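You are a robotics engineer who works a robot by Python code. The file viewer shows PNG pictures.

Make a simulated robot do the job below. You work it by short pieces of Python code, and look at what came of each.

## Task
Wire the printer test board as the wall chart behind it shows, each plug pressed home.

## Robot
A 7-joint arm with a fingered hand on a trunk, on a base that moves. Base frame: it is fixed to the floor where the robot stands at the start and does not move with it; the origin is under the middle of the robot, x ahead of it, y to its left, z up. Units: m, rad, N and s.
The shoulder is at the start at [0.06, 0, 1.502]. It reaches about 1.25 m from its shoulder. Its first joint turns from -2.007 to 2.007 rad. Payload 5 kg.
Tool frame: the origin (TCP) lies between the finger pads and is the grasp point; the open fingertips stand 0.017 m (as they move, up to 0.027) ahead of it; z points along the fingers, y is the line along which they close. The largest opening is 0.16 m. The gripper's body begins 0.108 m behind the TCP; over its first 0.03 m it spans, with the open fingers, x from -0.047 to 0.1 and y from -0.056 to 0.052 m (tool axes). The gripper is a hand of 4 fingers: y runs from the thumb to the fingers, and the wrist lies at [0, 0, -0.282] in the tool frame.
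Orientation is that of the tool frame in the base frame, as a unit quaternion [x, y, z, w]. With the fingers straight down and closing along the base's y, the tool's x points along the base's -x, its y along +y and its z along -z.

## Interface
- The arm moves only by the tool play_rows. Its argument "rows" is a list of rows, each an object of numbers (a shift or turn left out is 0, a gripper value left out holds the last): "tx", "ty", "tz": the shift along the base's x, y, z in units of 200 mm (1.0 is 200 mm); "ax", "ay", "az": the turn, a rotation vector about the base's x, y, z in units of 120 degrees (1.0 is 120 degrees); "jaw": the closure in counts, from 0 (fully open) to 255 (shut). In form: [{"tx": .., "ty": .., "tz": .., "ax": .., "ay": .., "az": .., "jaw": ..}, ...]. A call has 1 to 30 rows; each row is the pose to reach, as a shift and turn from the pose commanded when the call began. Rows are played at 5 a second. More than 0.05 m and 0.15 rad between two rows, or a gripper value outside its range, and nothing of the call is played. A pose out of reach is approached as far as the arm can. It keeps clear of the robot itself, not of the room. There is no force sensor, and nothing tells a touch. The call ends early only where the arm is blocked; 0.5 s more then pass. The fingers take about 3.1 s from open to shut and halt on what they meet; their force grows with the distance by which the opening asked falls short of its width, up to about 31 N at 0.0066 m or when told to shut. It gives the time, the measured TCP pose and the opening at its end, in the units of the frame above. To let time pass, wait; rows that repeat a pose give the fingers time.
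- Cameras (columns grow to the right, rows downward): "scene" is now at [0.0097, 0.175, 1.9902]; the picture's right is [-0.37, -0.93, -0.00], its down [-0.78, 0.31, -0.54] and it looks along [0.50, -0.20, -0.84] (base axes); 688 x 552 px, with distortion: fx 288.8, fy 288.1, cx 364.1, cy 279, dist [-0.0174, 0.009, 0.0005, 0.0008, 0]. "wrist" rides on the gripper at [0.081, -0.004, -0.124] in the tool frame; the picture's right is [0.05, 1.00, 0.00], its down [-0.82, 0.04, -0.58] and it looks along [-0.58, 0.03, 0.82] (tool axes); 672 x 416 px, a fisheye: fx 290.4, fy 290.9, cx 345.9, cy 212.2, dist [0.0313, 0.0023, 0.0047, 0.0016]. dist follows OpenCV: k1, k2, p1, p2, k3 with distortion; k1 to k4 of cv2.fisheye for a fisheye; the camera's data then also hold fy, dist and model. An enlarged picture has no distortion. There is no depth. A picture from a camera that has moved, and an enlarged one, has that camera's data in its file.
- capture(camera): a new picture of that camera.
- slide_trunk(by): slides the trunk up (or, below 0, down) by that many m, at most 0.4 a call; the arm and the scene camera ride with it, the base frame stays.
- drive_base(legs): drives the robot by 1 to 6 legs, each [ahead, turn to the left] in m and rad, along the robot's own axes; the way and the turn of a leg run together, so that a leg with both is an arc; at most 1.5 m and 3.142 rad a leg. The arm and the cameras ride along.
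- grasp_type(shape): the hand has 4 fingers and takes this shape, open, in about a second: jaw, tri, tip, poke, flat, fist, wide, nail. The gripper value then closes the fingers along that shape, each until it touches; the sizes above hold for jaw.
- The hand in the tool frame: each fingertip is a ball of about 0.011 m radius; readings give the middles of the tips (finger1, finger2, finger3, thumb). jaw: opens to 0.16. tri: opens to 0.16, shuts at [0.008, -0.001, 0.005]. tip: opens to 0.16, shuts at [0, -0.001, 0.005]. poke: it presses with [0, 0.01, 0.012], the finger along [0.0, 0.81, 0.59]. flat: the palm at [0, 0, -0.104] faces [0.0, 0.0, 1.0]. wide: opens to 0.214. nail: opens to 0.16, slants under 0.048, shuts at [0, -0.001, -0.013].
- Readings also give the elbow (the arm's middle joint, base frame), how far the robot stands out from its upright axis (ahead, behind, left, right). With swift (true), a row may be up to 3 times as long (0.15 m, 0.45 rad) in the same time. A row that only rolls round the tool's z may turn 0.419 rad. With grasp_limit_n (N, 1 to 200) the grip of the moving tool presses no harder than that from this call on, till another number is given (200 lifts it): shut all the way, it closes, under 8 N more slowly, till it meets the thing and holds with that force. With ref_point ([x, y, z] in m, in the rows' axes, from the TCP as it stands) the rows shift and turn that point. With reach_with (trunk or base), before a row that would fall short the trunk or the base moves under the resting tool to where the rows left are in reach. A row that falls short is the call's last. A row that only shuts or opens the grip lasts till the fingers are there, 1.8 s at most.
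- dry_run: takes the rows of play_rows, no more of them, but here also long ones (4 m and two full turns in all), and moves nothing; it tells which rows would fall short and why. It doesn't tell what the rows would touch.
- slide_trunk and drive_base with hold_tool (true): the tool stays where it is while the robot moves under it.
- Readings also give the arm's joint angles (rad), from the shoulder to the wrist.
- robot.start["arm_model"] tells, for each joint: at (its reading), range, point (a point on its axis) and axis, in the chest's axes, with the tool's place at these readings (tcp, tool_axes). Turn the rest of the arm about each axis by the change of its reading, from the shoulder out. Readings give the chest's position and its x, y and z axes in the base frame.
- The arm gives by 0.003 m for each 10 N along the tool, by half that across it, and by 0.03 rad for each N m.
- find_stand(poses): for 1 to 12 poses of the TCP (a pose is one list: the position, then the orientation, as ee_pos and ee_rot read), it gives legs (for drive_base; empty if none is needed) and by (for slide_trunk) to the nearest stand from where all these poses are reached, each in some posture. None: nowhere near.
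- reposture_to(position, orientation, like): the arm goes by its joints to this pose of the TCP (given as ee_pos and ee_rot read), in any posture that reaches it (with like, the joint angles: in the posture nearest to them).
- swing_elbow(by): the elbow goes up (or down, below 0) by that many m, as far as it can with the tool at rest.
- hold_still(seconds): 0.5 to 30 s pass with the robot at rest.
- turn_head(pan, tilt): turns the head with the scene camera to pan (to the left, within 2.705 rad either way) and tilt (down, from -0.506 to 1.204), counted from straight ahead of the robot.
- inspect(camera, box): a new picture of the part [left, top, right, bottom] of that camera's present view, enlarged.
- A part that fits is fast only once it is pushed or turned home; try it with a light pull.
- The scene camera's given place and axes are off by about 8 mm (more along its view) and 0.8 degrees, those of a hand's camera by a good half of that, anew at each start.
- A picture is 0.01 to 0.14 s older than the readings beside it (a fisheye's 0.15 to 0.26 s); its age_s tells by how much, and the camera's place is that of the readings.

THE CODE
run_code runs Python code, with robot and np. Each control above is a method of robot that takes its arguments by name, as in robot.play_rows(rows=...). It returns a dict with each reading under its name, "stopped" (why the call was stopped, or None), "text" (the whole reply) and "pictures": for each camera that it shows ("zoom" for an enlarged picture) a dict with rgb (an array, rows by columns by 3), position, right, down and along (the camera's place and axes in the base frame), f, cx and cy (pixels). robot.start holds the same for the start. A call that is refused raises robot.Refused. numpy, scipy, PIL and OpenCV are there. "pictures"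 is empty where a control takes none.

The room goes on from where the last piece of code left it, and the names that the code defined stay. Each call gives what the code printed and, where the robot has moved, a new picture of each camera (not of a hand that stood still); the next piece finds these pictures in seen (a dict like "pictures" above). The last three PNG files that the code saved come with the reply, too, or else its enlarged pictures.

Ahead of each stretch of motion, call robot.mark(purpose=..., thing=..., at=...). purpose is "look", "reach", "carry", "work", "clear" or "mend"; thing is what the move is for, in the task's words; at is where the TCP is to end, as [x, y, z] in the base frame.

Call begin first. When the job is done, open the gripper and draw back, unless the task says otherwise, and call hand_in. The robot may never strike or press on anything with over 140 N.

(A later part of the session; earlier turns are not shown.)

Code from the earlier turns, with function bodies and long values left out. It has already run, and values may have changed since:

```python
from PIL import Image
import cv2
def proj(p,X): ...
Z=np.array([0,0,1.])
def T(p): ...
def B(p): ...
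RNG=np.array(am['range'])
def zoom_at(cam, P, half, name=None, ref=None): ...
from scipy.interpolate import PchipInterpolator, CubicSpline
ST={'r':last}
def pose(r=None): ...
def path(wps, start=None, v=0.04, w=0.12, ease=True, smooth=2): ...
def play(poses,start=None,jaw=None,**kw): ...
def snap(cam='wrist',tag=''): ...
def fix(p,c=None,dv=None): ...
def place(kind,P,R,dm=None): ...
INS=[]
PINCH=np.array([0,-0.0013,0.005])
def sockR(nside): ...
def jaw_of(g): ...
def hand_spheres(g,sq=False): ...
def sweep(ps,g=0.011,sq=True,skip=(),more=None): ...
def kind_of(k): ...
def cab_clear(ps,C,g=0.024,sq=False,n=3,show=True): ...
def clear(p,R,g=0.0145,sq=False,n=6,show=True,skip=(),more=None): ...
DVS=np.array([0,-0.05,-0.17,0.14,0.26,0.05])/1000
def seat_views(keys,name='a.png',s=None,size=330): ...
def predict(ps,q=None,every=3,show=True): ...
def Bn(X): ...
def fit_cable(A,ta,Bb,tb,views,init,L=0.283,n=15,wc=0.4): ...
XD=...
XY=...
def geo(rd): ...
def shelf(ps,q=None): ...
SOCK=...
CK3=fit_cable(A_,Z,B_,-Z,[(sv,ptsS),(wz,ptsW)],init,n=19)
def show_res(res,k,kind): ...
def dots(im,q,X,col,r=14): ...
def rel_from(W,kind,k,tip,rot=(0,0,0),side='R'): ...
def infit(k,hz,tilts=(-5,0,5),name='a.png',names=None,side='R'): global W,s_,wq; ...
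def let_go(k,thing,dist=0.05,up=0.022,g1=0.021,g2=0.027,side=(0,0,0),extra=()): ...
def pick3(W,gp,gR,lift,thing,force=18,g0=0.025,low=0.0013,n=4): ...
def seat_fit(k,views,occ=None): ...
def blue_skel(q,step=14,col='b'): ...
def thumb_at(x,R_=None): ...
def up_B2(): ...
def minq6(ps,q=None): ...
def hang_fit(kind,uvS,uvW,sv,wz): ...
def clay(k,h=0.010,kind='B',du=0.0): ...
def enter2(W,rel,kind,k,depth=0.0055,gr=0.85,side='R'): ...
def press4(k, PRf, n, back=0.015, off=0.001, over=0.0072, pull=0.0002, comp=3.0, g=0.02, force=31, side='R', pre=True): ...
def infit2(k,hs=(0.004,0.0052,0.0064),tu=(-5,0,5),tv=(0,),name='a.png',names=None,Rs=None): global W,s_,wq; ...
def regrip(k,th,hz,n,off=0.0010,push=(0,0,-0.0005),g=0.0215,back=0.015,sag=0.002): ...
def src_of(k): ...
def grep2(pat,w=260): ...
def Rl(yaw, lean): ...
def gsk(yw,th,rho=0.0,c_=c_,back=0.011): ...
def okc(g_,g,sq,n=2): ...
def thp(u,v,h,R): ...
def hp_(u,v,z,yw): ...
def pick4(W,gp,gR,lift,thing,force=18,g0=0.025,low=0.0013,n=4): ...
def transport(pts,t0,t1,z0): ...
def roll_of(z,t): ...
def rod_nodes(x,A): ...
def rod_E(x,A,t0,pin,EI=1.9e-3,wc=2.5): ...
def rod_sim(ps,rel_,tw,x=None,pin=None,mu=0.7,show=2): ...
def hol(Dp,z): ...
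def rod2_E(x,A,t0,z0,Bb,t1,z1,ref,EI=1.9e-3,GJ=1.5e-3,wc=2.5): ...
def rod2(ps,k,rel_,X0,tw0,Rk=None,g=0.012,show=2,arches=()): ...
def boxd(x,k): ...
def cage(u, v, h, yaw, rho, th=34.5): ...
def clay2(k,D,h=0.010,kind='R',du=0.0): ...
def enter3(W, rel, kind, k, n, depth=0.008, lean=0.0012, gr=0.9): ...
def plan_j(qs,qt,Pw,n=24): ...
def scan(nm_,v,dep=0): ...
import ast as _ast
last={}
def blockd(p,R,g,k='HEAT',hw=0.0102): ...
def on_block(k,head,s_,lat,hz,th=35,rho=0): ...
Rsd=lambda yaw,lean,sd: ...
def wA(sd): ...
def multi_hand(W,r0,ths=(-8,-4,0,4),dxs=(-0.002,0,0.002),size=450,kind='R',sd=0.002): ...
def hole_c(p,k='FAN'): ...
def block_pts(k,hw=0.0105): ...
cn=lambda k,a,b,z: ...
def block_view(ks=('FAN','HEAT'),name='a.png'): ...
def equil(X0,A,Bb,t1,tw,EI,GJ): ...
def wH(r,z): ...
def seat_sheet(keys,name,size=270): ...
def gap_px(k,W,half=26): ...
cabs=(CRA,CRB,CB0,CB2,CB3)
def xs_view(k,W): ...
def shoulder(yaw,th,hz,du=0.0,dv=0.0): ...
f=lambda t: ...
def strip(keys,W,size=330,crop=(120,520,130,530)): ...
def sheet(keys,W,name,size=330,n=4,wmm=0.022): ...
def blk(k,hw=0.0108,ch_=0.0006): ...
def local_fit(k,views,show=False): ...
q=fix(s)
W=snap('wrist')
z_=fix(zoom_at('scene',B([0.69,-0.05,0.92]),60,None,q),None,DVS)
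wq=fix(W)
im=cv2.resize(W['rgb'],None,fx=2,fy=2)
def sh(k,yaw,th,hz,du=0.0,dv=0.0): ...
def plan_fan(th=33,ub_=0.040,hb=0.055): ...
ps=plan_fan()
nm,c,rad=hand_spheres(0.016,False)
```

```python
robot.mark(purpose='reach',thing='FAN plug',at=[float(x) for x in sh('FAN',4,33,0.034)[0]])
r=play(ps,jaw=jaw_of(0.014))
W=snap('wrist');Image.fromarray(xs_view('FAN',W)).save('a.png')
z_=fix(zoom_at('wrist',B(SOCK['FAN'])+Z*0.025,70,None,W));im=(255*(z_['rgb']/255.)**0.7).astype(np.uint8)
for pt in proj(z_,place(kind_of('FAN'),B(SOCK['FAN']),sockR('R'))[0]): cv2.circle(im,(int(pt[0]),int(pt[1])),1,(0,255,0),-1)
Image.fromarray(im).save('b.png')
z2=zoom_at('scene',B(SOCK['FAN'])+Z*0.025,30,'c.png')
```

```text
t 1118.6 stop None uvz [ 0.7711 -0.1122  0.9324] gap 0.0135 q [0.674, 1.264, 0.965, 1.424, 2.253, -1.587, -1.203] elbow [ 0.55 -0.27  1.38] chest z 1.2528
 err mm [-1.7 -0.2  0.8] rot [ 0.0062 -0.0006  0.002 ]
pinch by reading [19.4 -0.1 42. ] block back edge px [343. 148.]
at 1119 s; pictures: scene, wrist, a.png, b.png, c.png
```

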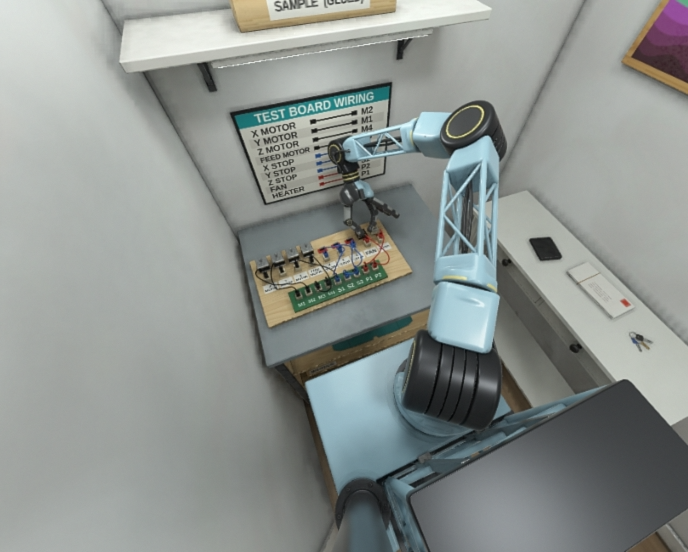

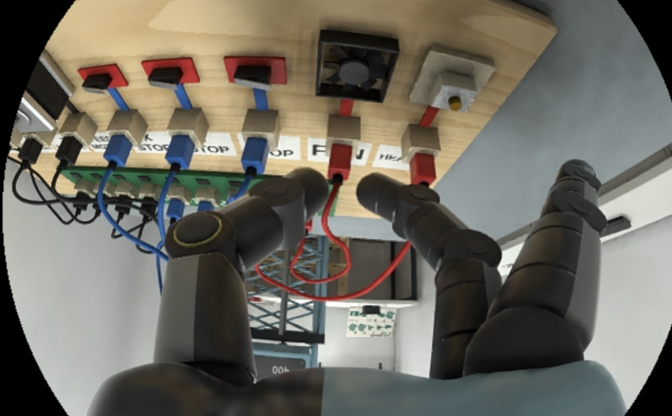

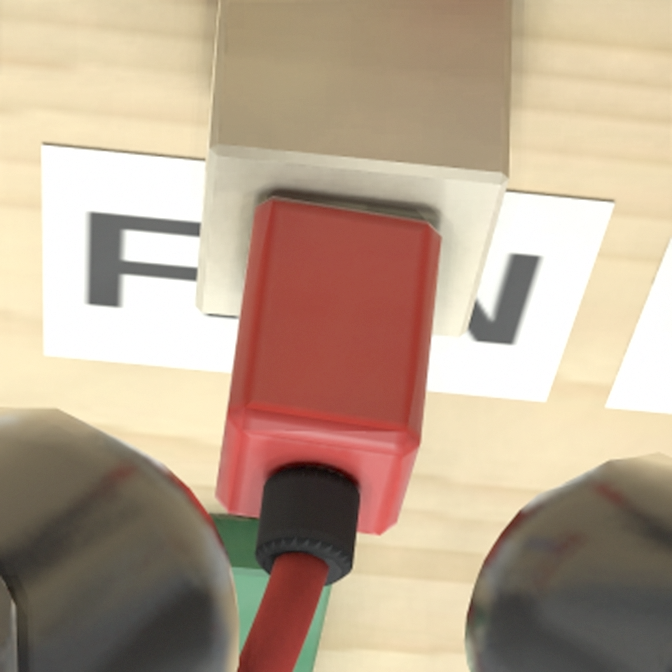

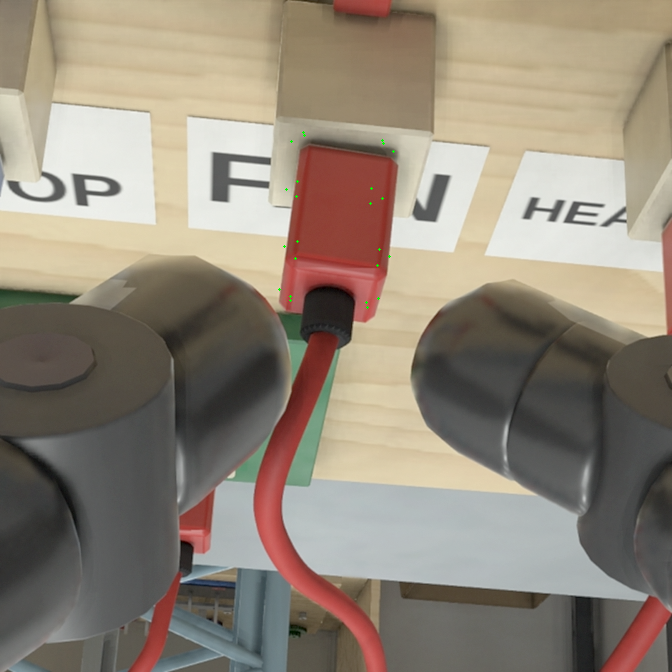

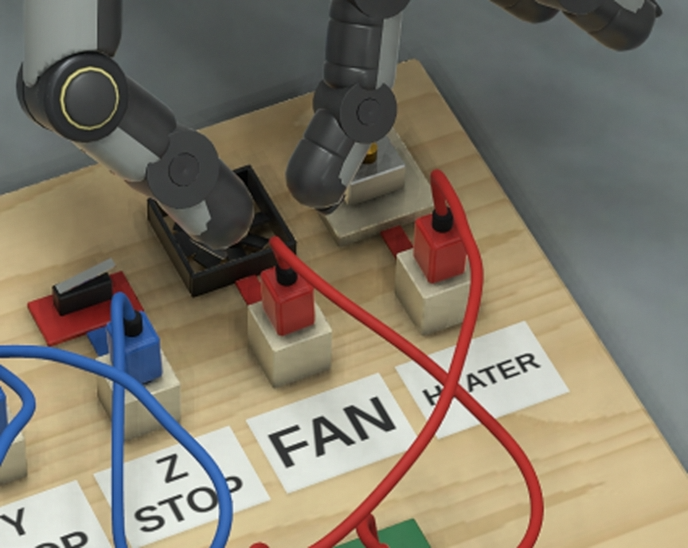

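```python
robot.mark(purpose='work',thing='FAN plug',at=[float(x) for x in sh('FAN',4,33,0.026)[0]])
c0=ST['cmd']
seq=[(0.037,0.011,0.013),(0.034,0.003,0.012),(0.032,0.0005,0.009),(0.030,0.0005,0.0065),(0.028,0.0005,0.0065),(0.026,0.0005,0.0065),(0.024,0.0005,0.0065)]
ps=[sh('FAN',4,33,hz,du,0.0) for hz,du,g in seq]
r=play(ps,start=c0,jaw=[jaw_of(g) for _,_,g in seq],grasp_limit_n=24)
W=snap('wrist');Image.fromarray(xs_view('FAN',W)).save('a.png')
z2=zoom_at('scene',B(SOCK['FAN'])+Z*0.025,30,'c.png');print(r['fingertips'])
```

```text
t 1120.5 stop None uvz [ 0.752  -0.1116  0.9196] gap 0.0074 q [0.696, 1.262, 0.958, 1.482, 2.243, -1.55, -1.18] elbow [ 0.55 -0.28  1.38] chest z 1.2529
 err mm [-1.2  0.5  4. ] rot [ 0.0056 -0.0007  0.0001]
pinch by reading [ 0.2 -0.4 29.4] block back edge px [346. 121.]
[[0.0303, 0.1022, 0.0017], [-0.001, 0.0103, 0.0037], [-0.03, 0.1003, 0.0019], [0.0, -0.0148, 0.0029]]
at 1120 s; pictures: scene, wrist, a.png, c.png
```

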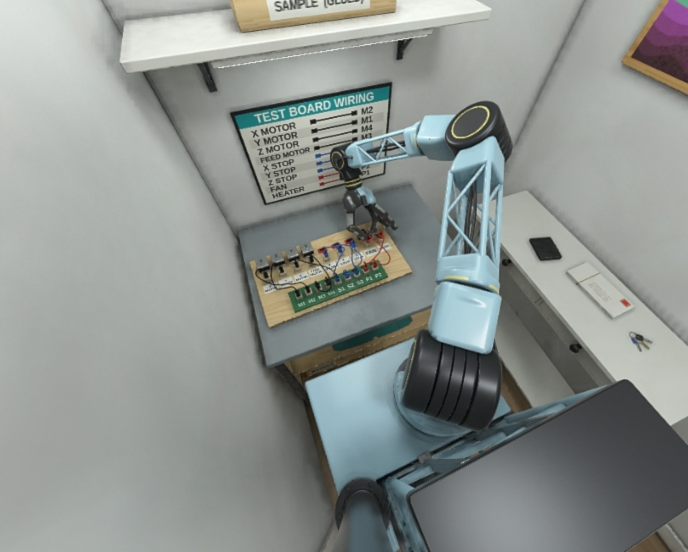

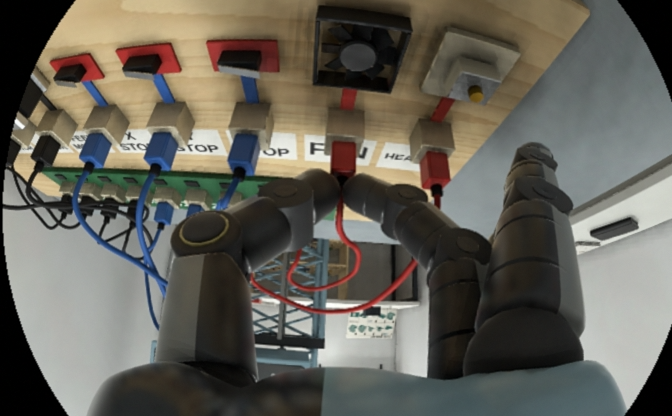

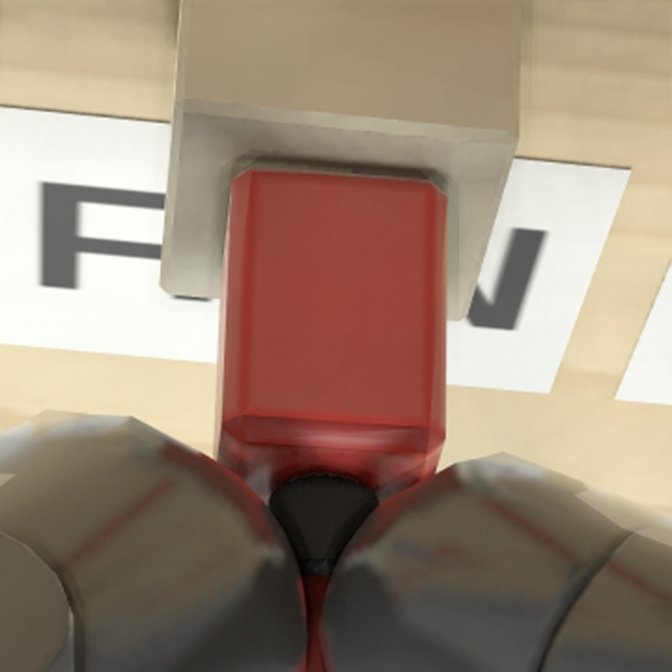

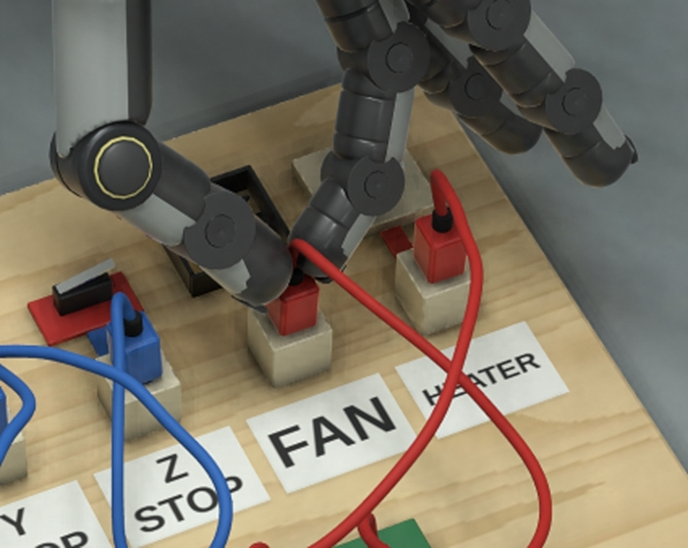

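```python
c0=ST['cmd']
seq=[(0.0225,0.0007,0.0005),(0.021,0.0008,0.0008),(0.0195,0.001,0.0009),(0.0195,0.001,0.0009)]
ps=[sh('FAN',4,33,hz,du,dv) for hz,du,dv in seq]
r=play(ps,start=c0)
W=snap('wrist');Image.fromarray(xs_view('FAN',W)).save('a.png')
s=snap('scene');q=fix(s);seat_views(['ZS','FAN','HEAT'],'c.png',s);print(r['fingertips'])
```

```text
t 1121.8 stop None uvz [ 0.7526 -0.1111  0.9179] gap 0.0094 q [0.691, 1.265, 0.955, 1.477, 2.241, -1.552, -1.178] elbow [ 0.55 -0.28  1.38] chest z 1.2532
 err mm [-1.1  0.   6.8] rot [0.0002 0.0005 0.0037]
pinch by reading [-0.7 -0.1 26.1] block back edge px [341. 121.]
[[0.0303, 0.1022, 0.0017], [-0.001, 0.0103, 0.0037], [-0.0297, 0.0938, 0.0039], [0.0013, -0.0121, 0.0016]]
at 1122 s; pictures: scene, wrist, a.png, c.png
```

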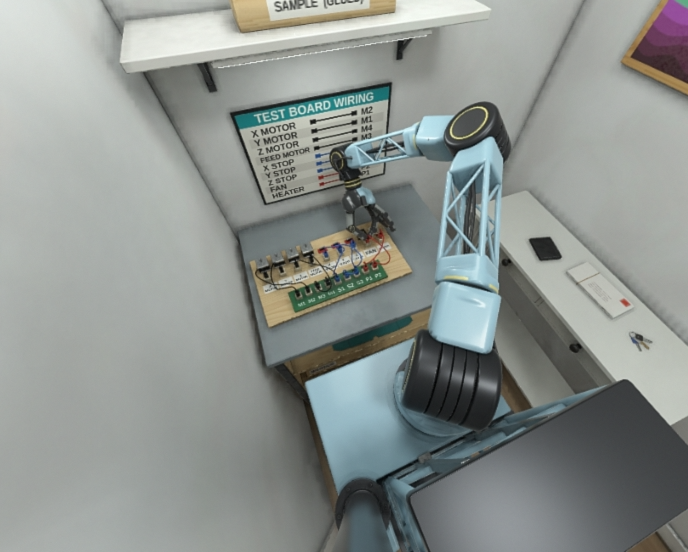

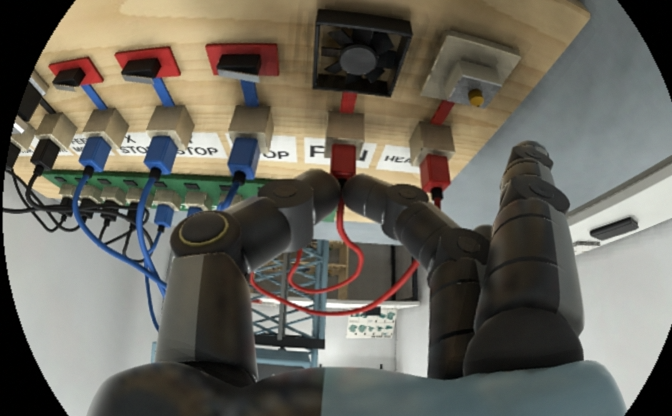

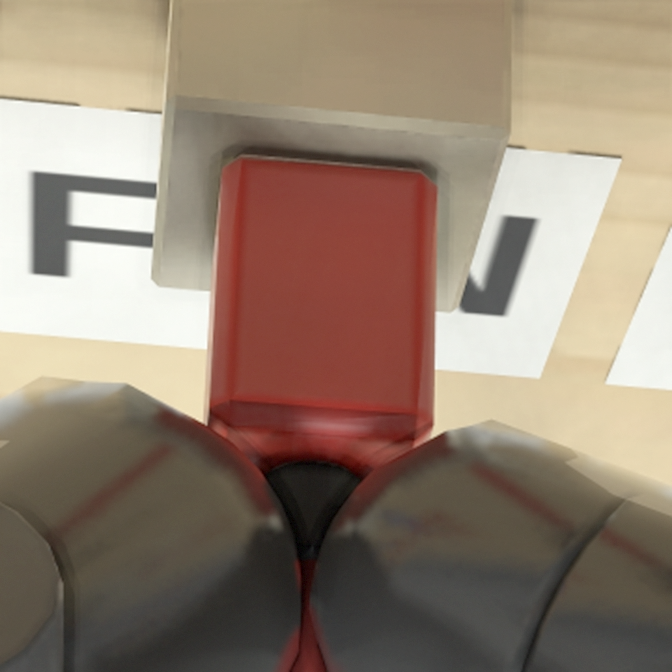

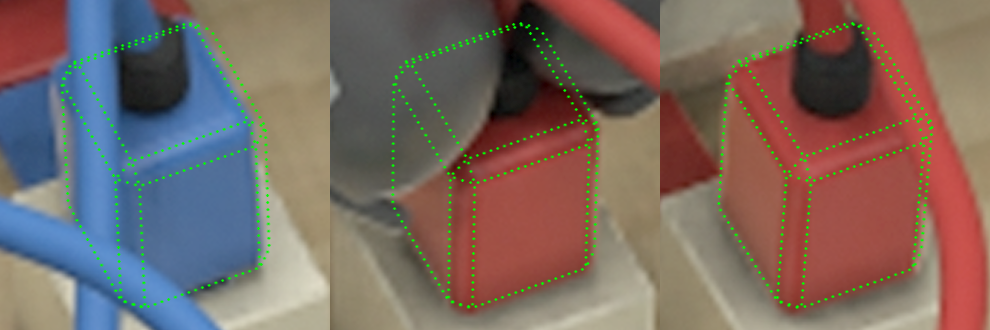

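```python
c0=ST['cmd']
robot.mark(purpose='clear',thing='FAN plug',at=[float(x) for x in sh('FAN',4,33,0.055,0.038)[0]])
seq=[(0.0215,0.001,0.0007,0.0065),(0.0225,0.001,0.0005,0.011),(0.025,0.001,0.0005,0.017),(0.029,0.002,0.0005,0.018),(0.034,0.007,0.0005,0.018),(0.042,0.018,0.0005,0.018),(0.05,0.031,0.0005,0.018),(0.055,0.038,0.0005,0.018)]
ps=[sh('FAN',4,33,hz,du,dv) for hz,du,dv,g in seq]
r=play(ps,start=c0,jaw=[jaw_of(x[3]) for x in seq])
W=snap('wrist');sheet(['ZS','FAN','HEAT','P2'],W,'a.png')
s=snap('scene');q=fix(s);seat_views(['ZS','FAN','HEAT','P1'],'c.png',s)
zs=fix(zoom_at('scene',B([0.68,0.20,0.92]),48,'b.png',q),None,DVS)
```

```text
t 1123.9 stop None uvz [ 0.7907 -0.1112  0.9474] gap 0.017 q [0.651, 1.264, 0.97, 1.36, 2.262, -1.625, -1.229] elbow [ 0.56 -0.26  1.38] chest z 1.2521
 err mm [-0.   0.4  0.8] rot [ 0.0062 -0.0006  0.002 ]
at 1124 s; pictures: scene, wrist, a.png, c.png, b.png
```

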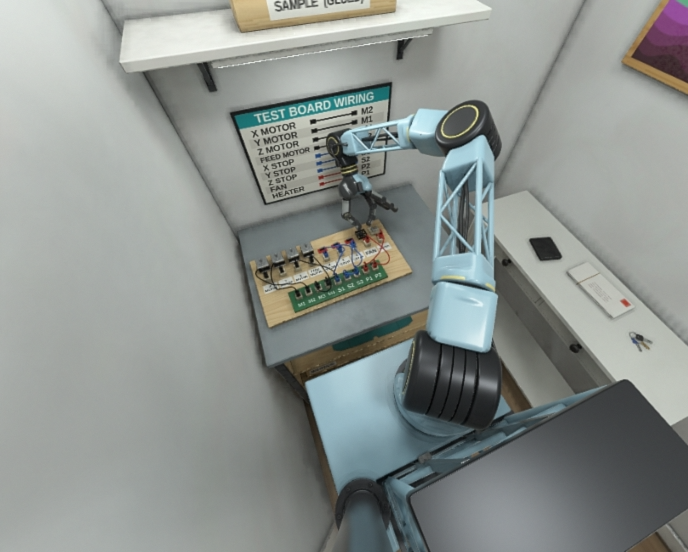

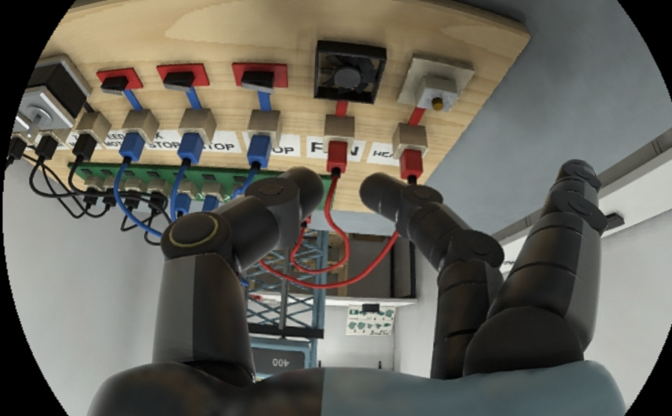

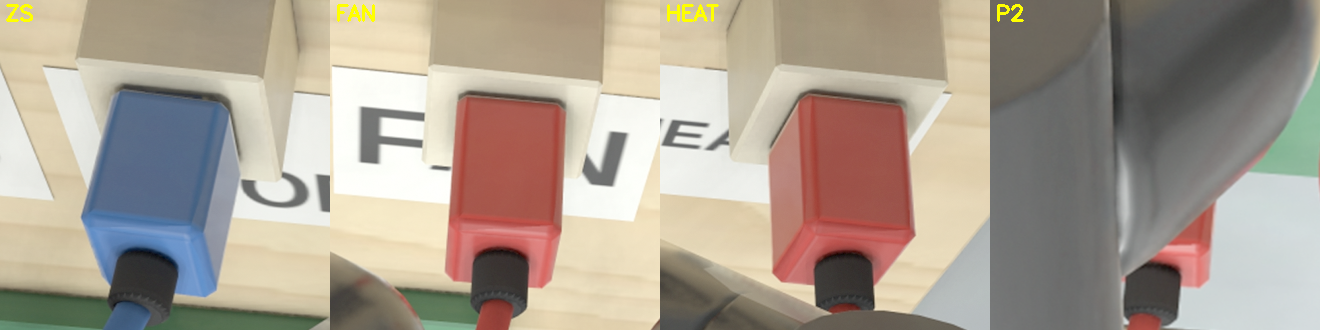

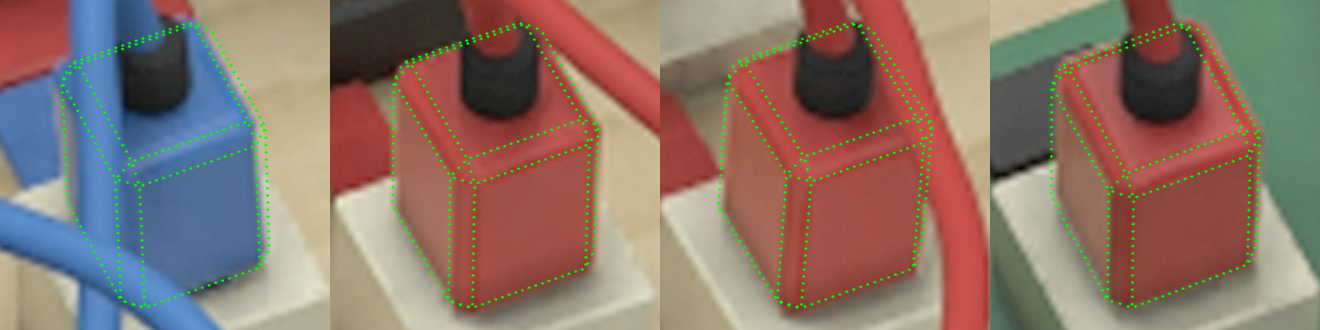

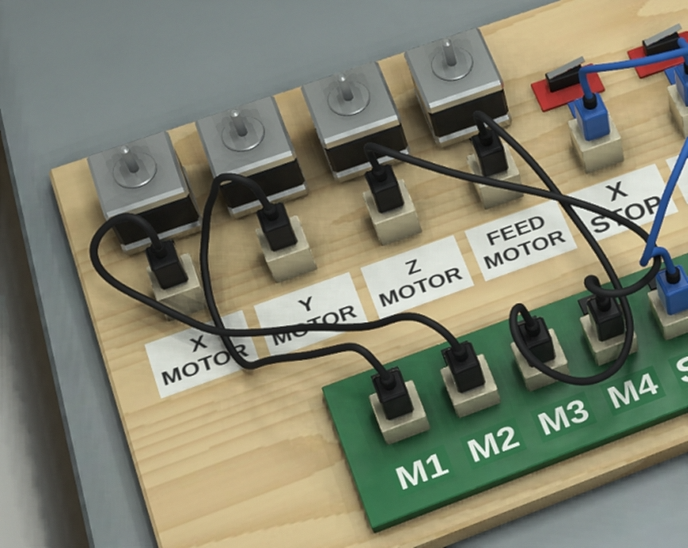

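```python
zw=fix(zoom_at('wrist',B([0.66,0.20,0.92]),62,None,W));im=(255*(zw['rgb']/255.)**0.7).astype(np.uint8)
im=cv2.resize(im,None,fx=2,fy=2,interpolation=cv2.INTER_CUBIC)
for k in ['M1','M2','M3','M4','XM','YM','ZM','FM']:
    pt=proj(zw,B(SOCK[k]+[0,0,0.026]))*2;cv2.circle(im,(int(pt[0]),int(pt[1])),3,(0,255,0),-1);cv2.putText(im,k,(int(pt[0])+5,int(pt[1])),0,0.6,(255,255,0),1)
Image.fromarray(im).save('a.png')
print(_ast.unparse(last['Bn'][1]) if 'Bn' in last else Bn)
for nme in ['XY','XD','CK3']:
    try: print(nme,np.round(np.array(globals()[nme])[:,:3],3).tolist())
    except Exception as e: print(nme,e)
```

```text
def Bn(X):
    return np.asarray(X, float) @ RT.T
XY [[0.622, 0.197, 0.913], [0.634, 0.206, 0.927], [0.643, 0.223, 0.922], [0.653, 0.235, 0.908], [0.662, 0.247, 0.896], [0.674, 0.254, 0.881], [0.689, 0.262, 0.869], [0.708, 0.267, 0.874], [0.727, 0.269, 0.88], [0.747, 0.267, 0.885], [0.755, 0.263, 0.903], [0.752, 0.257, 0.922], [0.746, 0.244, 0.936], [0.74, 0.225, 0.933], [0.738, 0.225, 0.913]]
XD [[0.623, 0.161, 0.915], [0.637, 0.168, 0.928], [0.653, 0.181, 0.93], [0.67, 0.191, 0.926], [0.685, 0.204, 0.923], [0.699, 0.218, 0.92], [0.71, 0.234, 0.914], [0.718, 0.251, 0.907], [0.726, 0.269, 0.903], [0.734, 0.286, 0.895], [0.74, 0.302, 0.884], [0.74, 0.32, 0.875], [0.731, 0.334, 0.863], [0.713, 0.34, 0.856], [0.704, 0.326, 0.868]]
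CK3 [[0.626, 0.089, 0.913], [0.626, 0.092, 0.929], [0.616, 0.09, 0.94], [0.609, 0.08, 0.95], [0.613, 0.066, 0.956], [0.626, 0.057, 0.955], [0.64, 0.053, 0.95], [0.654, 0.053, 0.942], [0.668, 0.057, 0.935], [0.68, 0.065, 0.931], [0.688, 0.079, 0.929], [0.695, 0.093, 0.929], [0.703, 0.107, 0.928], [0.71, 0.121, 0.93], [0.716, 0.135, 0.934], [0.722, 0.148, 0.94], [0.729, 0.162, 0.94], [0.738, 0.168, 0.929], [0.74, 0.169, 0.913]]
at 1124 s; pictures: a.png
```

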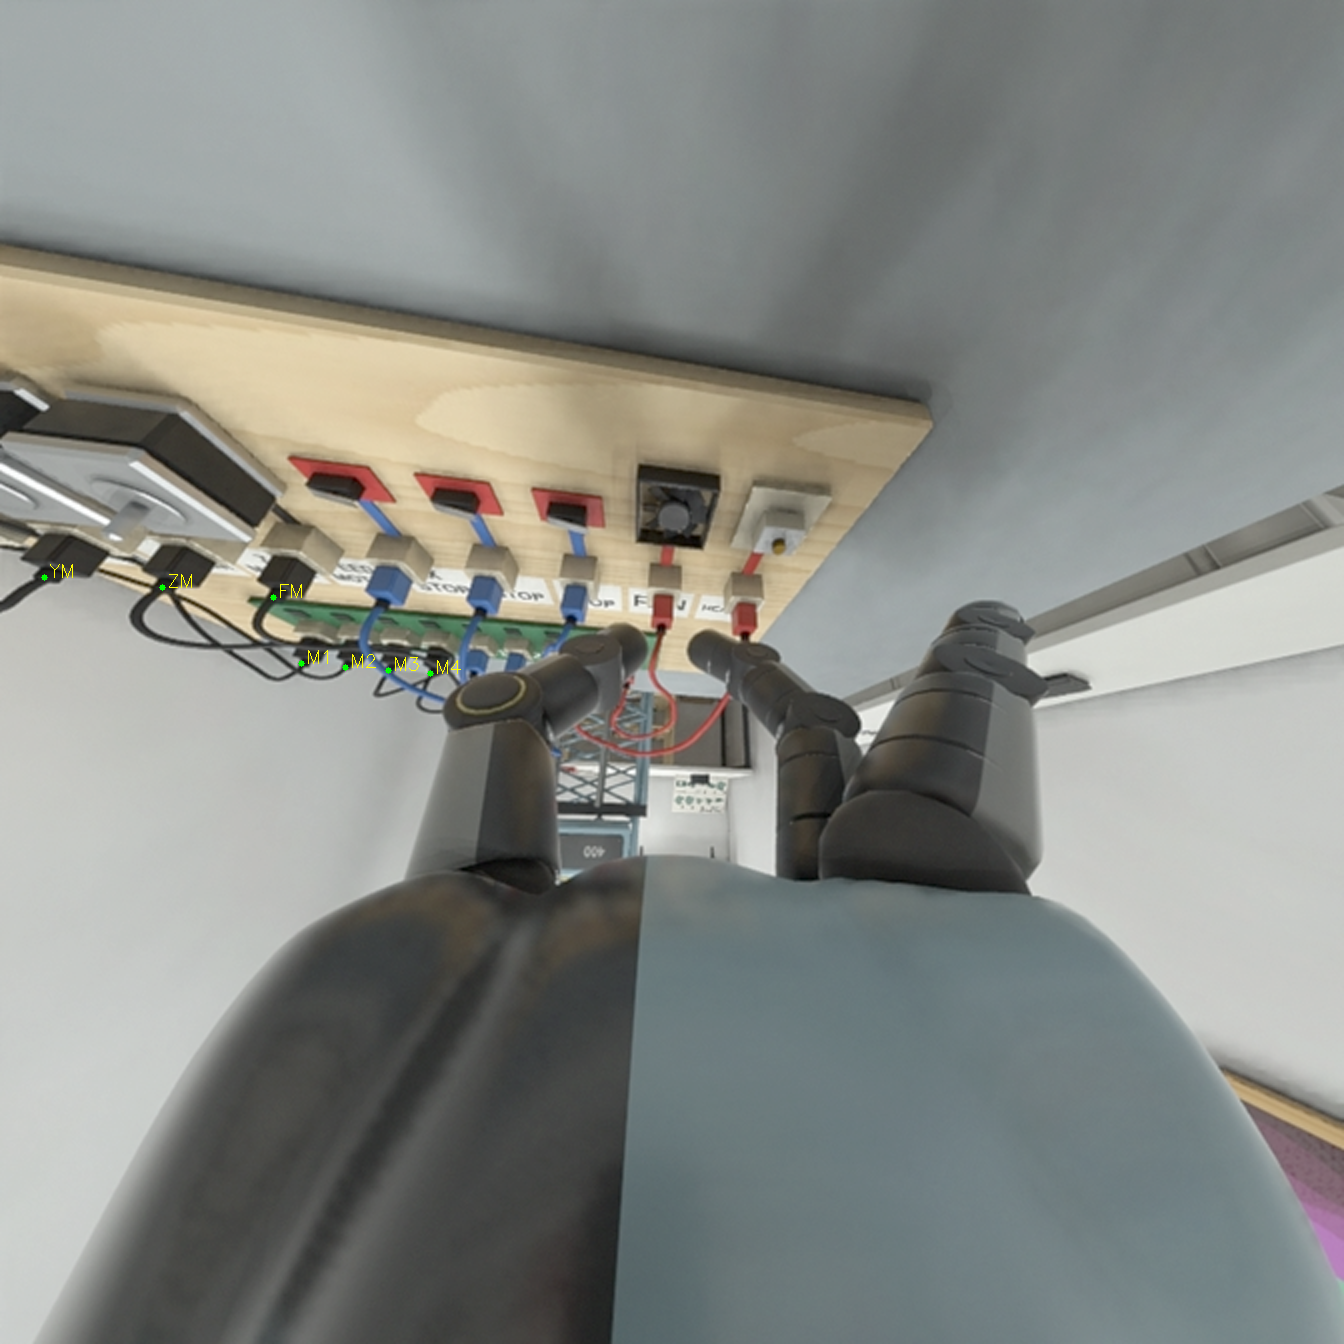

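```python
zw=fix(zoom_at('wrist',B([0.63,0.18,0.915]),36,None,W));im=(255*(zw['rgb']/255.)**0.7).astype(np.uint8)
im=cv2.resize(im,None,fx=2,fy=2,interpolation=cv2.INTER_CUBIC)
for k in ['M1','M2','M3','M4','XM','YM','ZM','FM']:
    pt=proj(zw,B(SOCK[k]+[0,0,0.026]))*2;cv2.circle(im,(int(pt[0]),int(pt[1])),3,(0,255,0),-1);cv2.putText(im,k,(int(pt[0])+5,int(pt[1])),0,0.6,(255,255,0),1)
for C,col in((XY,(255,0,0)),(XD,(0,128,255)),(CK3,(255,0,255))):
    for pt in proj(zw,Bn(np.array(C)[:,:3]))*2: cv2.circle(im,(int(pt[0]),int(pt[1])),3,col,-1)
Image.fromarray(im).save('a.png')
```

```text
at 1124 s; pictures: a.png
```

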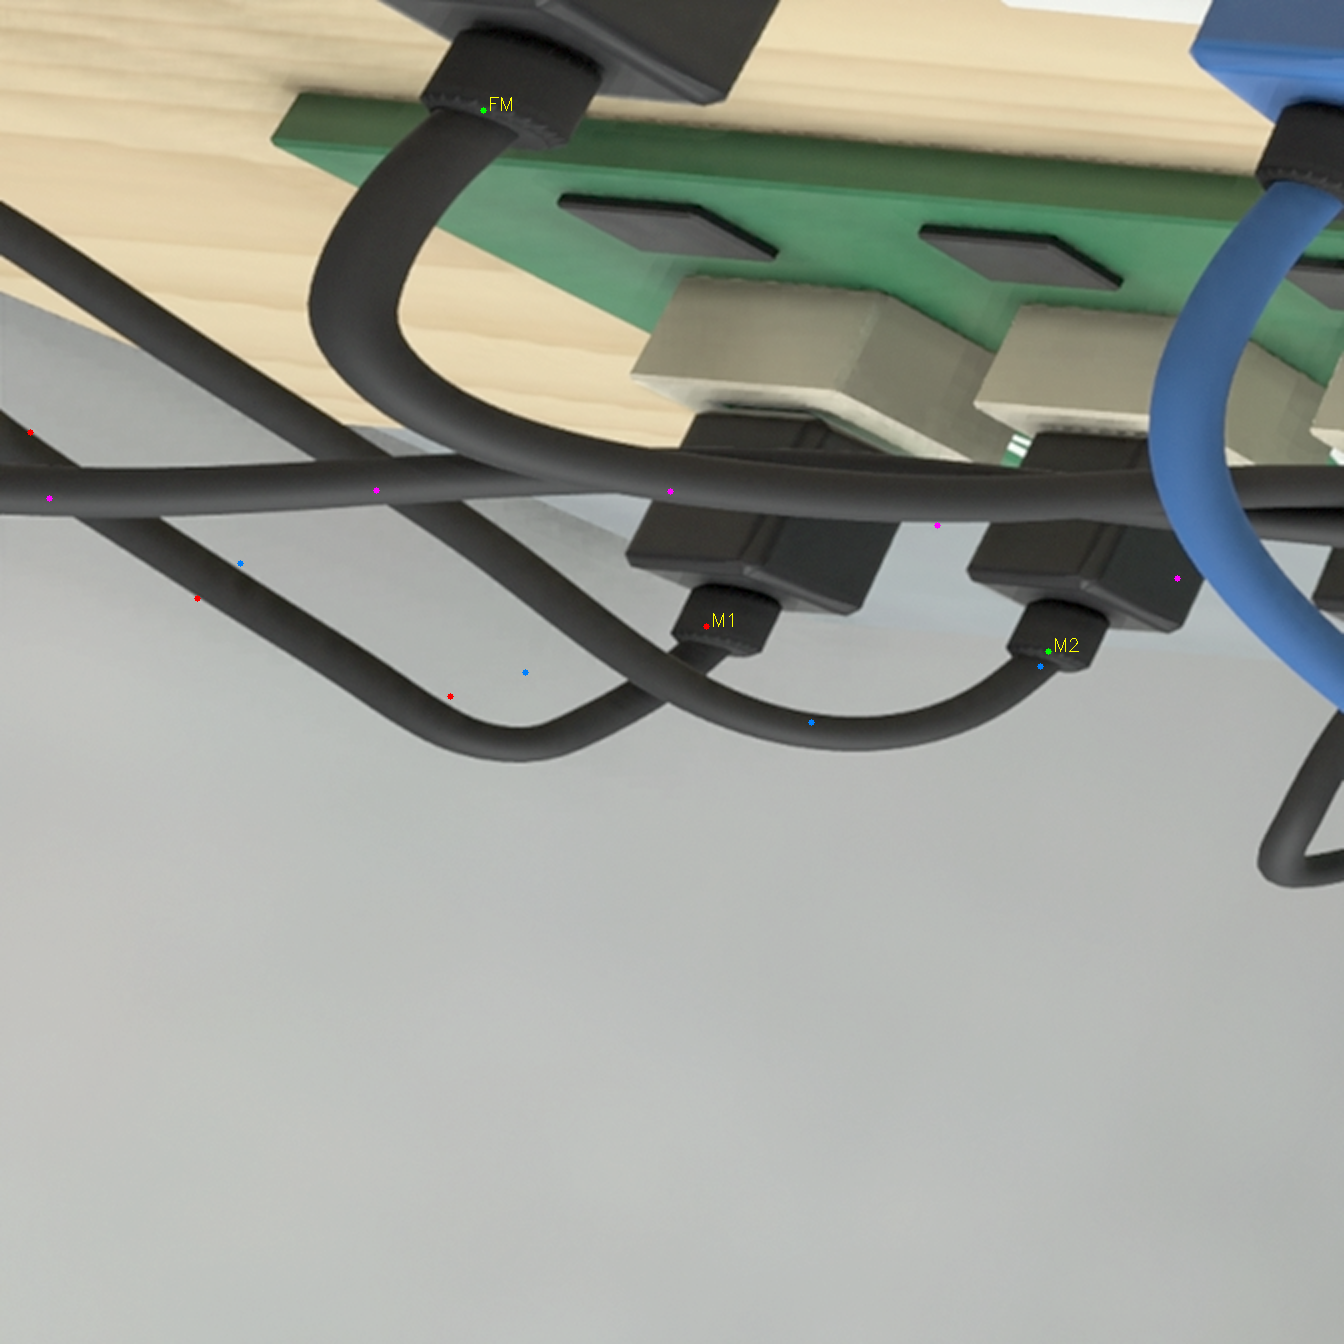

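```python
top=lambda k:SOCK[k]+np.array([0,0,0.026])
up=np.array([0,0,1.])
v1s=[(380,368),(368,354),(350,346),(325,351),(300,356),(275,361),(250,367),(236,355),(222,330),(210,300),(204,265),(206,225),(213,195),(226,178),(248,183),(265,200)]
v2s=[(452,342),(438,325),(418,316),(390,321),(350,327),(300,329),(260,330),(222,329),(185,320),(150,302),(118,285),(98,262),(97,238),(112,220),(135,218),(153,235)]
v1w=np.array([(700,665),(660,695),(600,720),(520,745),(450,725),(380,680),(300,630),(200,565),(100,505),(10,440)])/2
v2w=np.array([(1030,675),(950,718),(860,735),(760,718),(670,678),(560,600),(450,525),(300,420),(150,325),(10,230)])/2
KM1=fit_cable(top('M1'),up,top('YM'),-up,[(zs,v1s),(zw,v1w)],np.array(XY)[:,:3],n=19)
i2=[top('M2'),[0.632,0.172,0.93],[0.65,0.2,0.92],[0.67,0.25,0.9],[0.71,0.3,0.9],[0.735,0.31,0.925],[0.737,0.29,0.935],top('XM')]
KM2=fit_cable(top('M2'),up,top('XM'),-up,[(zs,v2s),(zw,v2w)],np.array(i2,float),n=19)
v3s=[(483,118),(510,142),(540,172),(570,210),(600,250),(622,290),(630,325),(622,360),(595,380),(560,378),(530,358),(515,330),(517,308),(528,315)]
v3w=np.array([(450,160),(375,240),(355,320),(420,400),(540,455),(700,485),(900,495),(1100,490),(1300,485),(1320,750),(1285,850),(1320,875)])/2
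i3=[top('M3'),[0.62,0.128,0.935],[0.6,0.12,0.945],[0.59,0.095,0.94],[0.62,0.075,0.93],[0.67,0.085,0.925],[0.72,0.105,0.935],top('FM')]
KM3=fit_cable(top('M3'),up,top('FM'),-up,[(zs,v3s),(zw,v3w)],np.array(i3,float),n=19)
for C in (KM1,KM2,KM3): print(np.round(C,3).tolist())
im=zs['rgb'].copy();im2=(255*(zw['rgb']/255.)**0.7).astype(np.uint8)
for C in (KM1,KM2,KM3,np.array(CK3)[:,:3]):
    Cd=CubicSpline(np.arange(len(C)),C[:,:3])(np.linspace(0,len(C)-1,50))
    for pt in proj(zs,Bn(Cd)): cv2.circle(im,(int(pt[0]),int(pt[1])),2,(0,255,0),-1)
    for pt in proj(zw,Bn(Cd)): cv2.circle(im2,(int(pt[0]),int(pt[1])),2,(0,255,0),-1)
Image.fromarray(im).save('a.png');Image.fromarray(im2).save('b.png')
```

```text
cost 23.5
cost 17.5
cost 25.7
[[0.622, 0.197, 0.913], [0.626, 0.201, 0.928], [0.638, 0.212, 0.927], [0.645, 0.223, 0.918], [0.653, 0.234, 0.911], [0.66, 0.243, 0.9], [0.667, 0.252, 0.889], [0.676, 0.258, 0.878], [0.689, 0.263, 0.869], [0.704, 0.266, 0.865], [0.719, 0.268, 0.867], [0.733, 0.267, 0.874], [0.742, 0.264, 0.887], [0.745, 0.258, 0.901], [0.746, 0.254, 0.916], [0.744, 0.247, 0.93], [0.742, 0.236, 0.941], [0.739, 0.226, 0.929], [0.738, 0.225, 0.913]]
[[0.623, 0.161, 0.913], [0.631, 0.166, 0.926], [0.642, 0.177, 0.927], [0.649, 0.189, 0.918], [0.657, 0.2, 0.911], [0.665, 0.211, 0.903], [0.674, 0.222, 0.895], [0.682, 0.232, 0.888], [0.691, 0.244, 0.881], [0.699, 0.257, 0.877], [0.707, 0.27, 0.875], [0.716, 0.283, 0.879], [0.724, 0.293, 0.886], [0.73, 0.303, 0.897], [0.735, 0.308, 0.911], [0.739, 0.306, 0.926], [0.742, 0.295, 0.937], [0.74, 0.282, 0.929], [0.736, 0.281, 0.913]]
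[[0.625, 0.125, 0.913], [0.624, 0.129, 0.929], [0.611, 0.134, 0.934], [0.596, 0.131, 0.931], [0.585, 0.122, 0.924], [0.583, 0.108, 0.916], [0.589, 0.095, 0.909], [0.6, 0.085, 0.905], [0.615, 0.079, 0.904], [0.631, 0.077, 0.903], [0.646, 0.078, 0.905], [0.661, 0.081, 0.908], [0.676, 0.085, 0.911], [0.69, 0.09, 0.917], [0.703, 0.096, 0.924], [0.715, 0.103, 0.931], [0.726, 0.115, 0.934], [0.74, 0.115, 0.929], [0.742, 0.113, 0.913]]
at 1124 s; pictures: a.png, b.png
```

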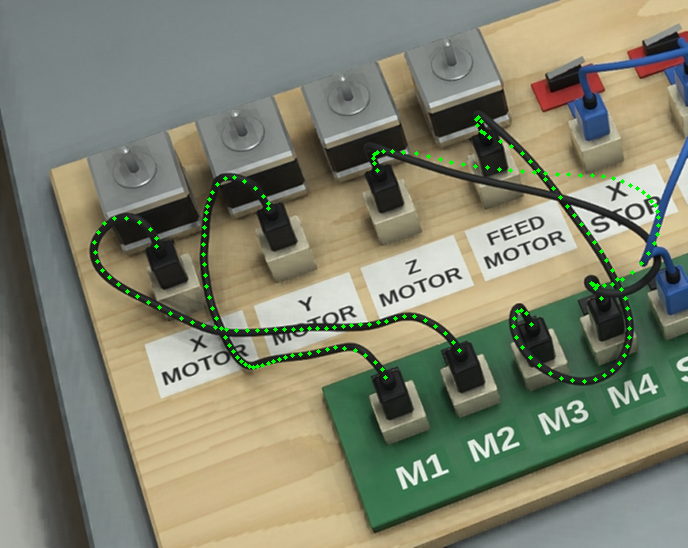

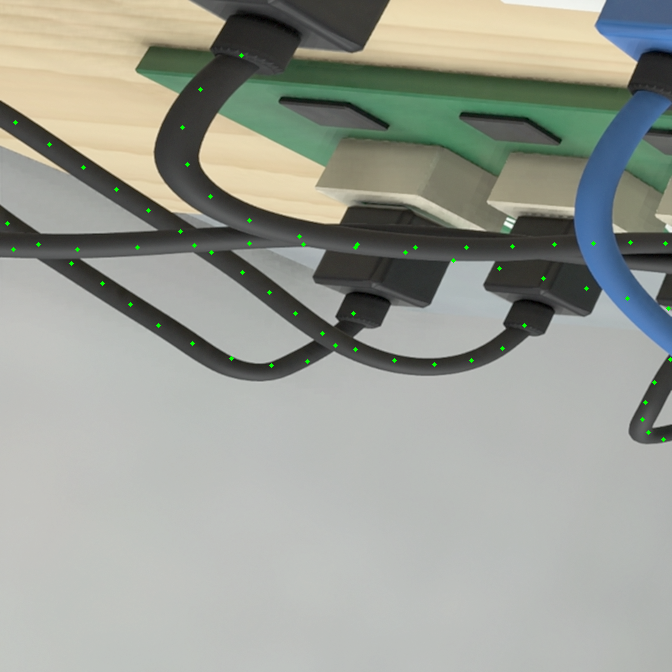

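```python
def shM(yaw,th,hz,du=0.0,dv=0.0,sd=0,k='M1'):
    R_=Rsd(2+yaw,th,sd);return B(SOCK[k]+[du,dv,hz])-R_@PINCH,R_
KC=(KM1[1:],KM2,KM3,np.array(CK3)[:,:3])
for yaw in (150,165,180,190,200,215):
  for th in (15,25,35,45):
    g_=shM(yaw,th,0.026)
    o=sorted(sum([[x for x in clear(*g_,0.0065,sq,show=False,skip=('plugM1','bootM1','M1'))][:1] for sq in (False,True)],[]))[:1]
    oc=[min((float(a),b) for a,_,b,_ in [cab_clear([g_],C,0.0065,sq,show=False)[0] for sq in (False,True)]) for C in KC[:3]]
    print(yaw,th,o,oc)
print(RNG)
```

```text
150 15 [(4.3, 'thtip', 'plugM2')] [(-4.2, 'f2dip'), (7.7, 'thdip'), (20.8, 'thm')]
150 25 [(4.3, 'thtip', 'plugM2')] [(-2.0, 'f2dip'), (9.3, 'thtip'), (23.5, 'thm')]
150 35 [(4.4, 'thtip', 'plugM2')] [(0.3, 'f2dip'), (9.4, 'thtip'), (26.1, 'thm')]
150 45 [(4.4, 'thtip', 'plugM2')] [(1.7, 'f2d'), (9.5, 'thtip'), (28.0, 'thdip')]
165 15 [(1.5, 'thd', 'bootM2')] [(0.9, 'f2dip'), (1.2, 'thdip'), (13.8, 'thm')]
165 25 [(2.1, 'thd', 'bootM2')] [(3.4, 'f2dip'), (3.8, 'thd'), (15.0, 'thm')]
165 35 [(2.6, 'thd', 'bootM2')] [(5.2, 'f2d'), (5.0, 'thd'), (16.3, 'thm')]
165 45 [(2.8, 'thtip', 'plugM2')] [(5.3, 'f2tip'), (6.1, 'thd'), (17.7, 'thm')]
180 15 [(-0.3, 'thd', 'bootM2')] [(6.1, 'f2dip'), (-4.4, 'thdip'), (10.7, 'thm')]
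180 25 [(-0.6, 'thd', 'bootM2')] [(7.2, 'f2tip'), (-2.1, 'thdip'), (8.9, 'thm')]
180 35 [(-1.0, 'thd', 'bootM2')] [(7.1, 'f2tip'), (-0.3, 'thdip'), (6.9, 'thpip')]
180 45 [(-1.2, 'thd', 'bootM2')] [(6.9, 'f2tip'), (0.6, 'thd'), (4.9, 'thpip')]
190 15 [(-0.4, 'thd', 'bootM2')] [(7.9, 'f2d'), (-7.2, 'thdip'), (11.2, 'thpip')]
190 25 [(-1.0, 'thd', 'bootM2')] [(7.8, 'f2tip'), (-5.6, 'thdip'), (6.7, 'thpip')]
190 35 [(-1.6, 'thd', 'bootM2')] [(7.7, 'f2tip'), (-4.2, 'thdip'), (2.4, 'thpip')]
190 45 [(-2.4, 'thd', 'bootM2')] [(7.6, 'f2tip'), (-3.0, 'thdip'), (-1.9, 'thpip')]
200 15 [(0.1, 'thd', 'bootM2')] [(8.3, 'thtip'), (-8.9, 'thdip'), (13.4, 'thpip')]
200 25 [(-0.8, 'thd', 'bootM2')] [(8.4, 'thtip'), (-8.2, 'thdip'), (7.1, 'thpip')]
200 35 [(-2.0, 'thdip', 'bootM2')] [(8.4, 'f2tip'), (-7.4, 'thdip'), (1.0, 'thpip')]
200 45 [(-4.5, 'thdip', 'bootM2')] [(8.2, 'f2tip'), (-6.9, 'thdip'), (-5.2, 'thpip')]
215 15 [(3.1, 'thd', 'bootM2')] [(7.3, 'thtip'), (-11.1, 'thdip'), (20.3, 'thpip')]
215 25 [(0.7, 'thdip', 'bootM2')] [(7.4, 'thtip'), (-11.6, 'thdip'), (12.6, 'thpip')]
215 35 [(-2.0, 'thdip', 'bootM2')] [(7.5, 'thtip'), (-12.1, 'thdip'), (4.6, 'thpip')]
215 45 [(-4.7, 'thdip', 'bootM2')] [(7.6, 'thtip'), (-12.9, 'thdip'), (-3.4, 'thpip')]
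[[-1.9548  1.9548]
 [-0.3142  2.7053]
 [-2.5656  2.5656]
 [ 0.0349  2.5656]
 [-2.8623  2.8623]
 [-2.0071  2.0071]
 [-3.002   3.002 ]]
at 1124 s; pictures: none, as the robot has not moved
```

```python
for yaw in (153,157,161):
  for th in (35,42):
    for gg,hz in ((0.0065,0.026),(0.012,0.027),(0.012,0.034)):
        g_=shM(yaw,th,hz)
        o=sorted(sum([[x for x in clear(*g_,gg,sq,show=False,skip=('plugM1','bootM1','M1'))][:1] for sq in (False,True)],[]))[:1]
        oc=[min((float(a),b) for a,_,b,_ in [cab_clear([g_],C,gg,sq,show=False)[0] for sq in (False,True)]) for C in KC[:3]]
        print(yaw,th,gg,hz,o,oc)
def wp(u,v,z,yaw,th,sd=0): return B([u,v,z]),Rsd(yaw,th,sd)
pre=shM(157,40,0.050,-0.025,0.009)
for nm_,mids in (('pos',[wp(0.785,-0.10,1.00,10,22),wp(0.73,-0.02,1.07,50,5),wp(0.63,0.10,1.08,105,12),wp(0.57,0.19,1.00,150,32)]),
                 ('neg',[wp(0.785,-0.10,1.00,-5,22),wp(0.73,-0.02,1.07,-60,5),wp(0.63,0.10,1.08,-130,12),wp(0.57,0.19,1.00,-190,32)])):
    ps=path(mids+[pre],start=ST['cmd'],v=0.04);print(nm_,len(ps));predict(ps,every=4);shelf(ps)
```

```text
153 35 0.0065 0.026 [(4.0, 'thtip', 'plugM2')] [(1.3, 'f2d'), (8.8, 'thtip'), (24.2, 'thm')]
153 35 0.012 0.027 [(2.3, 'thtip', 'plugM2')] [(1.0, 'f2d'), (6.9, 'thtip'), (22.7, 'thm')]
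153 35 0.012 0.034 [(5.2, 'thtip', 'bootM2')] [(-3.1, 'f2tip'), (6.6, 'thtip'), (23.3, 'thdip')]
153 42 0.0065 0.026 [(4.0, 'thtip', 'plugM2')] [(2.3, 'f2d'), (8.9, 'thtip'), (25.9, 'thm')]
153 42 0.012 0.027 [(2.3, 'thtip', 'plugM2')] [(1.8, 'f2tip'), (7.0, 'thtip'), (24.0, 'thdip')]
153 42 0.012 0.034 [(5.2, 'thtip', 'bootM2')] [(-3.2, 'f2tip'), (6.7, 'thtip'), (24.3, 'thdip')]
157 35 0.0065 0.026 [(3.5, 'thtip', 'plugM2')] [(2.7, 'f2d'), (8.0, 'thtip'), (21.7, 'thm')]
157 35 0.012 0.027 [(1.8, 'thtip', 'plugM2')] [(2.6, 'f2tip'), (5.9, 'thtip'), (20.0, 'thm')]
157 35 0.012 0.034 [(4.4, 'thtip', 'bootM2')] [(-2.2, 'f2tip'), (5.5, 'thtip'), (21.8, 'thm')]
157 42 0.0065 0.026 [(3.5, 'thtip', 'plugM2')] [(3.6, 'f2d'), (8.1, 'thtip'), (23.2, 'thm')]
157 42 0.012 0.027 [(1.8, 'thtip', 'plugM2')] [(2.5, 'f2tip'), (6.0, 'thtip'), (21.6, 'thm')]
157 42 0.012 0.034 [(4.4, 'thtip', 'bootM2')] [(-2.3, 'f2tip'), (5.5, 'thtip'), (22.7, 'thdip')]
161 35 0.0065 0.026 [(3.1, 'thtip', 'plugM2')] [(4.0, 'f2d'), (6.5, 'thd'), (19.2, 'thm')]
161 35 0.012 0.027 [(1.4, 'thtip', 'plugM2')] [(3.4, 'f2tip'), (5.0, 'thtip'), (17.6, 'thm')]
161 35 0.012 0.034 [(3.8, 'thtip', 'bootM2')] [(-1.2, 'f2tip'), (4.4, 'thtip'), (19.4, 'thm')]
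161 42 0.0065 0.026 [(3.1, 'thtip', 'plugM2')] [(4.7, 'f2tip'), (7.3, 'thd'), (20.5, 'thm')]
161 42 0.012 0.027 [(1.3, 'thtip', 'plugM2')] [(3.3, 'f2tip'), (5.1, 'thtip'), (18.8, 'thm')]
161 42 0.012 0.034 [(3.8, 'thtip', 'bootM2')] [(-1.3, 'f2tip'), (4.5, 'thtip'), (20.2, 'thm')]
pos 27
0 [ 0.67  1.23  0.99  1.42  2.25 -1.59 -1.22] [ 0.55 -0.27  1.4 ] 
4 [ 0.82  1.05  1.18  1.73  2.15 -1.4  -1.36] [ 0.48 -0.29  1.48] 
8 [ 0.92  1.    1.34  1.98  2.04 -1.26 -1.57] [ 0.44 -0.31  1.51] 
12 [ 0.85  0.98  1.41  2.12  1.98 -1.3  -1.8 ] [ 0.46 -0.29  1.52] 
16 [ 0.75  0.98  1.47  2.23  1.91 -1.34 -2.02] [ 0.48 -0.25  1.53] 
20 [ 0.53  0.94  1.4   2.39  1.68 -1.36 -2.03] [ 0.53 -0.17  1.54] 
24 [ 0.23  1.03  1.15  2.49  1.29 -1.45 -2.  ] [ 0.59 -0.06  1.49] 
26 [ 0.15  1.1   1.02  2.47  1.12 -1.5  -1.98] [ 0.61 -0.03  1.46] 
  elbow max v -0.03 max u 0.61  min q6 -1.59  q7 -2.04..-1.21  q5 1.12..2.25
  shelf (with 5 cm for brackets) 0.036  left wall 0.038
neg 34
0 [ 0.67  1.24  0.98  1.4   2.27 -1.59 -1.18] [ 0.55 -0.27  1.39] 
4 [ 0.81  1.04  1.05  1.64  2.36 -1.32 -0.77] [ 0.48 -0.29  1.49] 
8 [ 0.85  0.84  1.05  1.85  2.44 -1.06 -0.29] [ 0.43 -0.27  1.57] 
12 [ 0.83  0.67  0.99  2.03  2.52 -0.83  0.19] [ 0.4  -0.22  1.63] 
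16 [ 0.78  0.52  0.94  2.18  2.67 -0.63  0.61] [ 0.37 -0.16  1.67] 
20 [ 0.65  0.37  0.85  2.32  2.82 -0.44  1.04] [ 0.34 -0.1   1.71] 
24 [ 0.09  0.22  0.37  2.49  2.76 -0.12  1.7 ] [0.3  0.   1.73] 
28 [-1.26  0.43 -0.8   2.57  2.82  0.13  2.41] [0.25 0.22 1.69] ERR 0.008
32 [-1.49  0.83 -0.89  2.49  2.86  0.22  3.  ] [0.21 0.38 1.57] ERR 0.016
33 [-1.46  0.84 -0.87  2.47  2.86  0.21  3.  ] [0.23 0.39 1.56] ERR 0.021
  elbow max v 0.39 max u 0.55  min q6 -1.59  q7 -1.18..3.00  q5 2.27..2.86
  shelf (with 5 cm for brackets) 0.031  left wall -0.125
at 1124 s; pictures: none, as the robot has not moved
```

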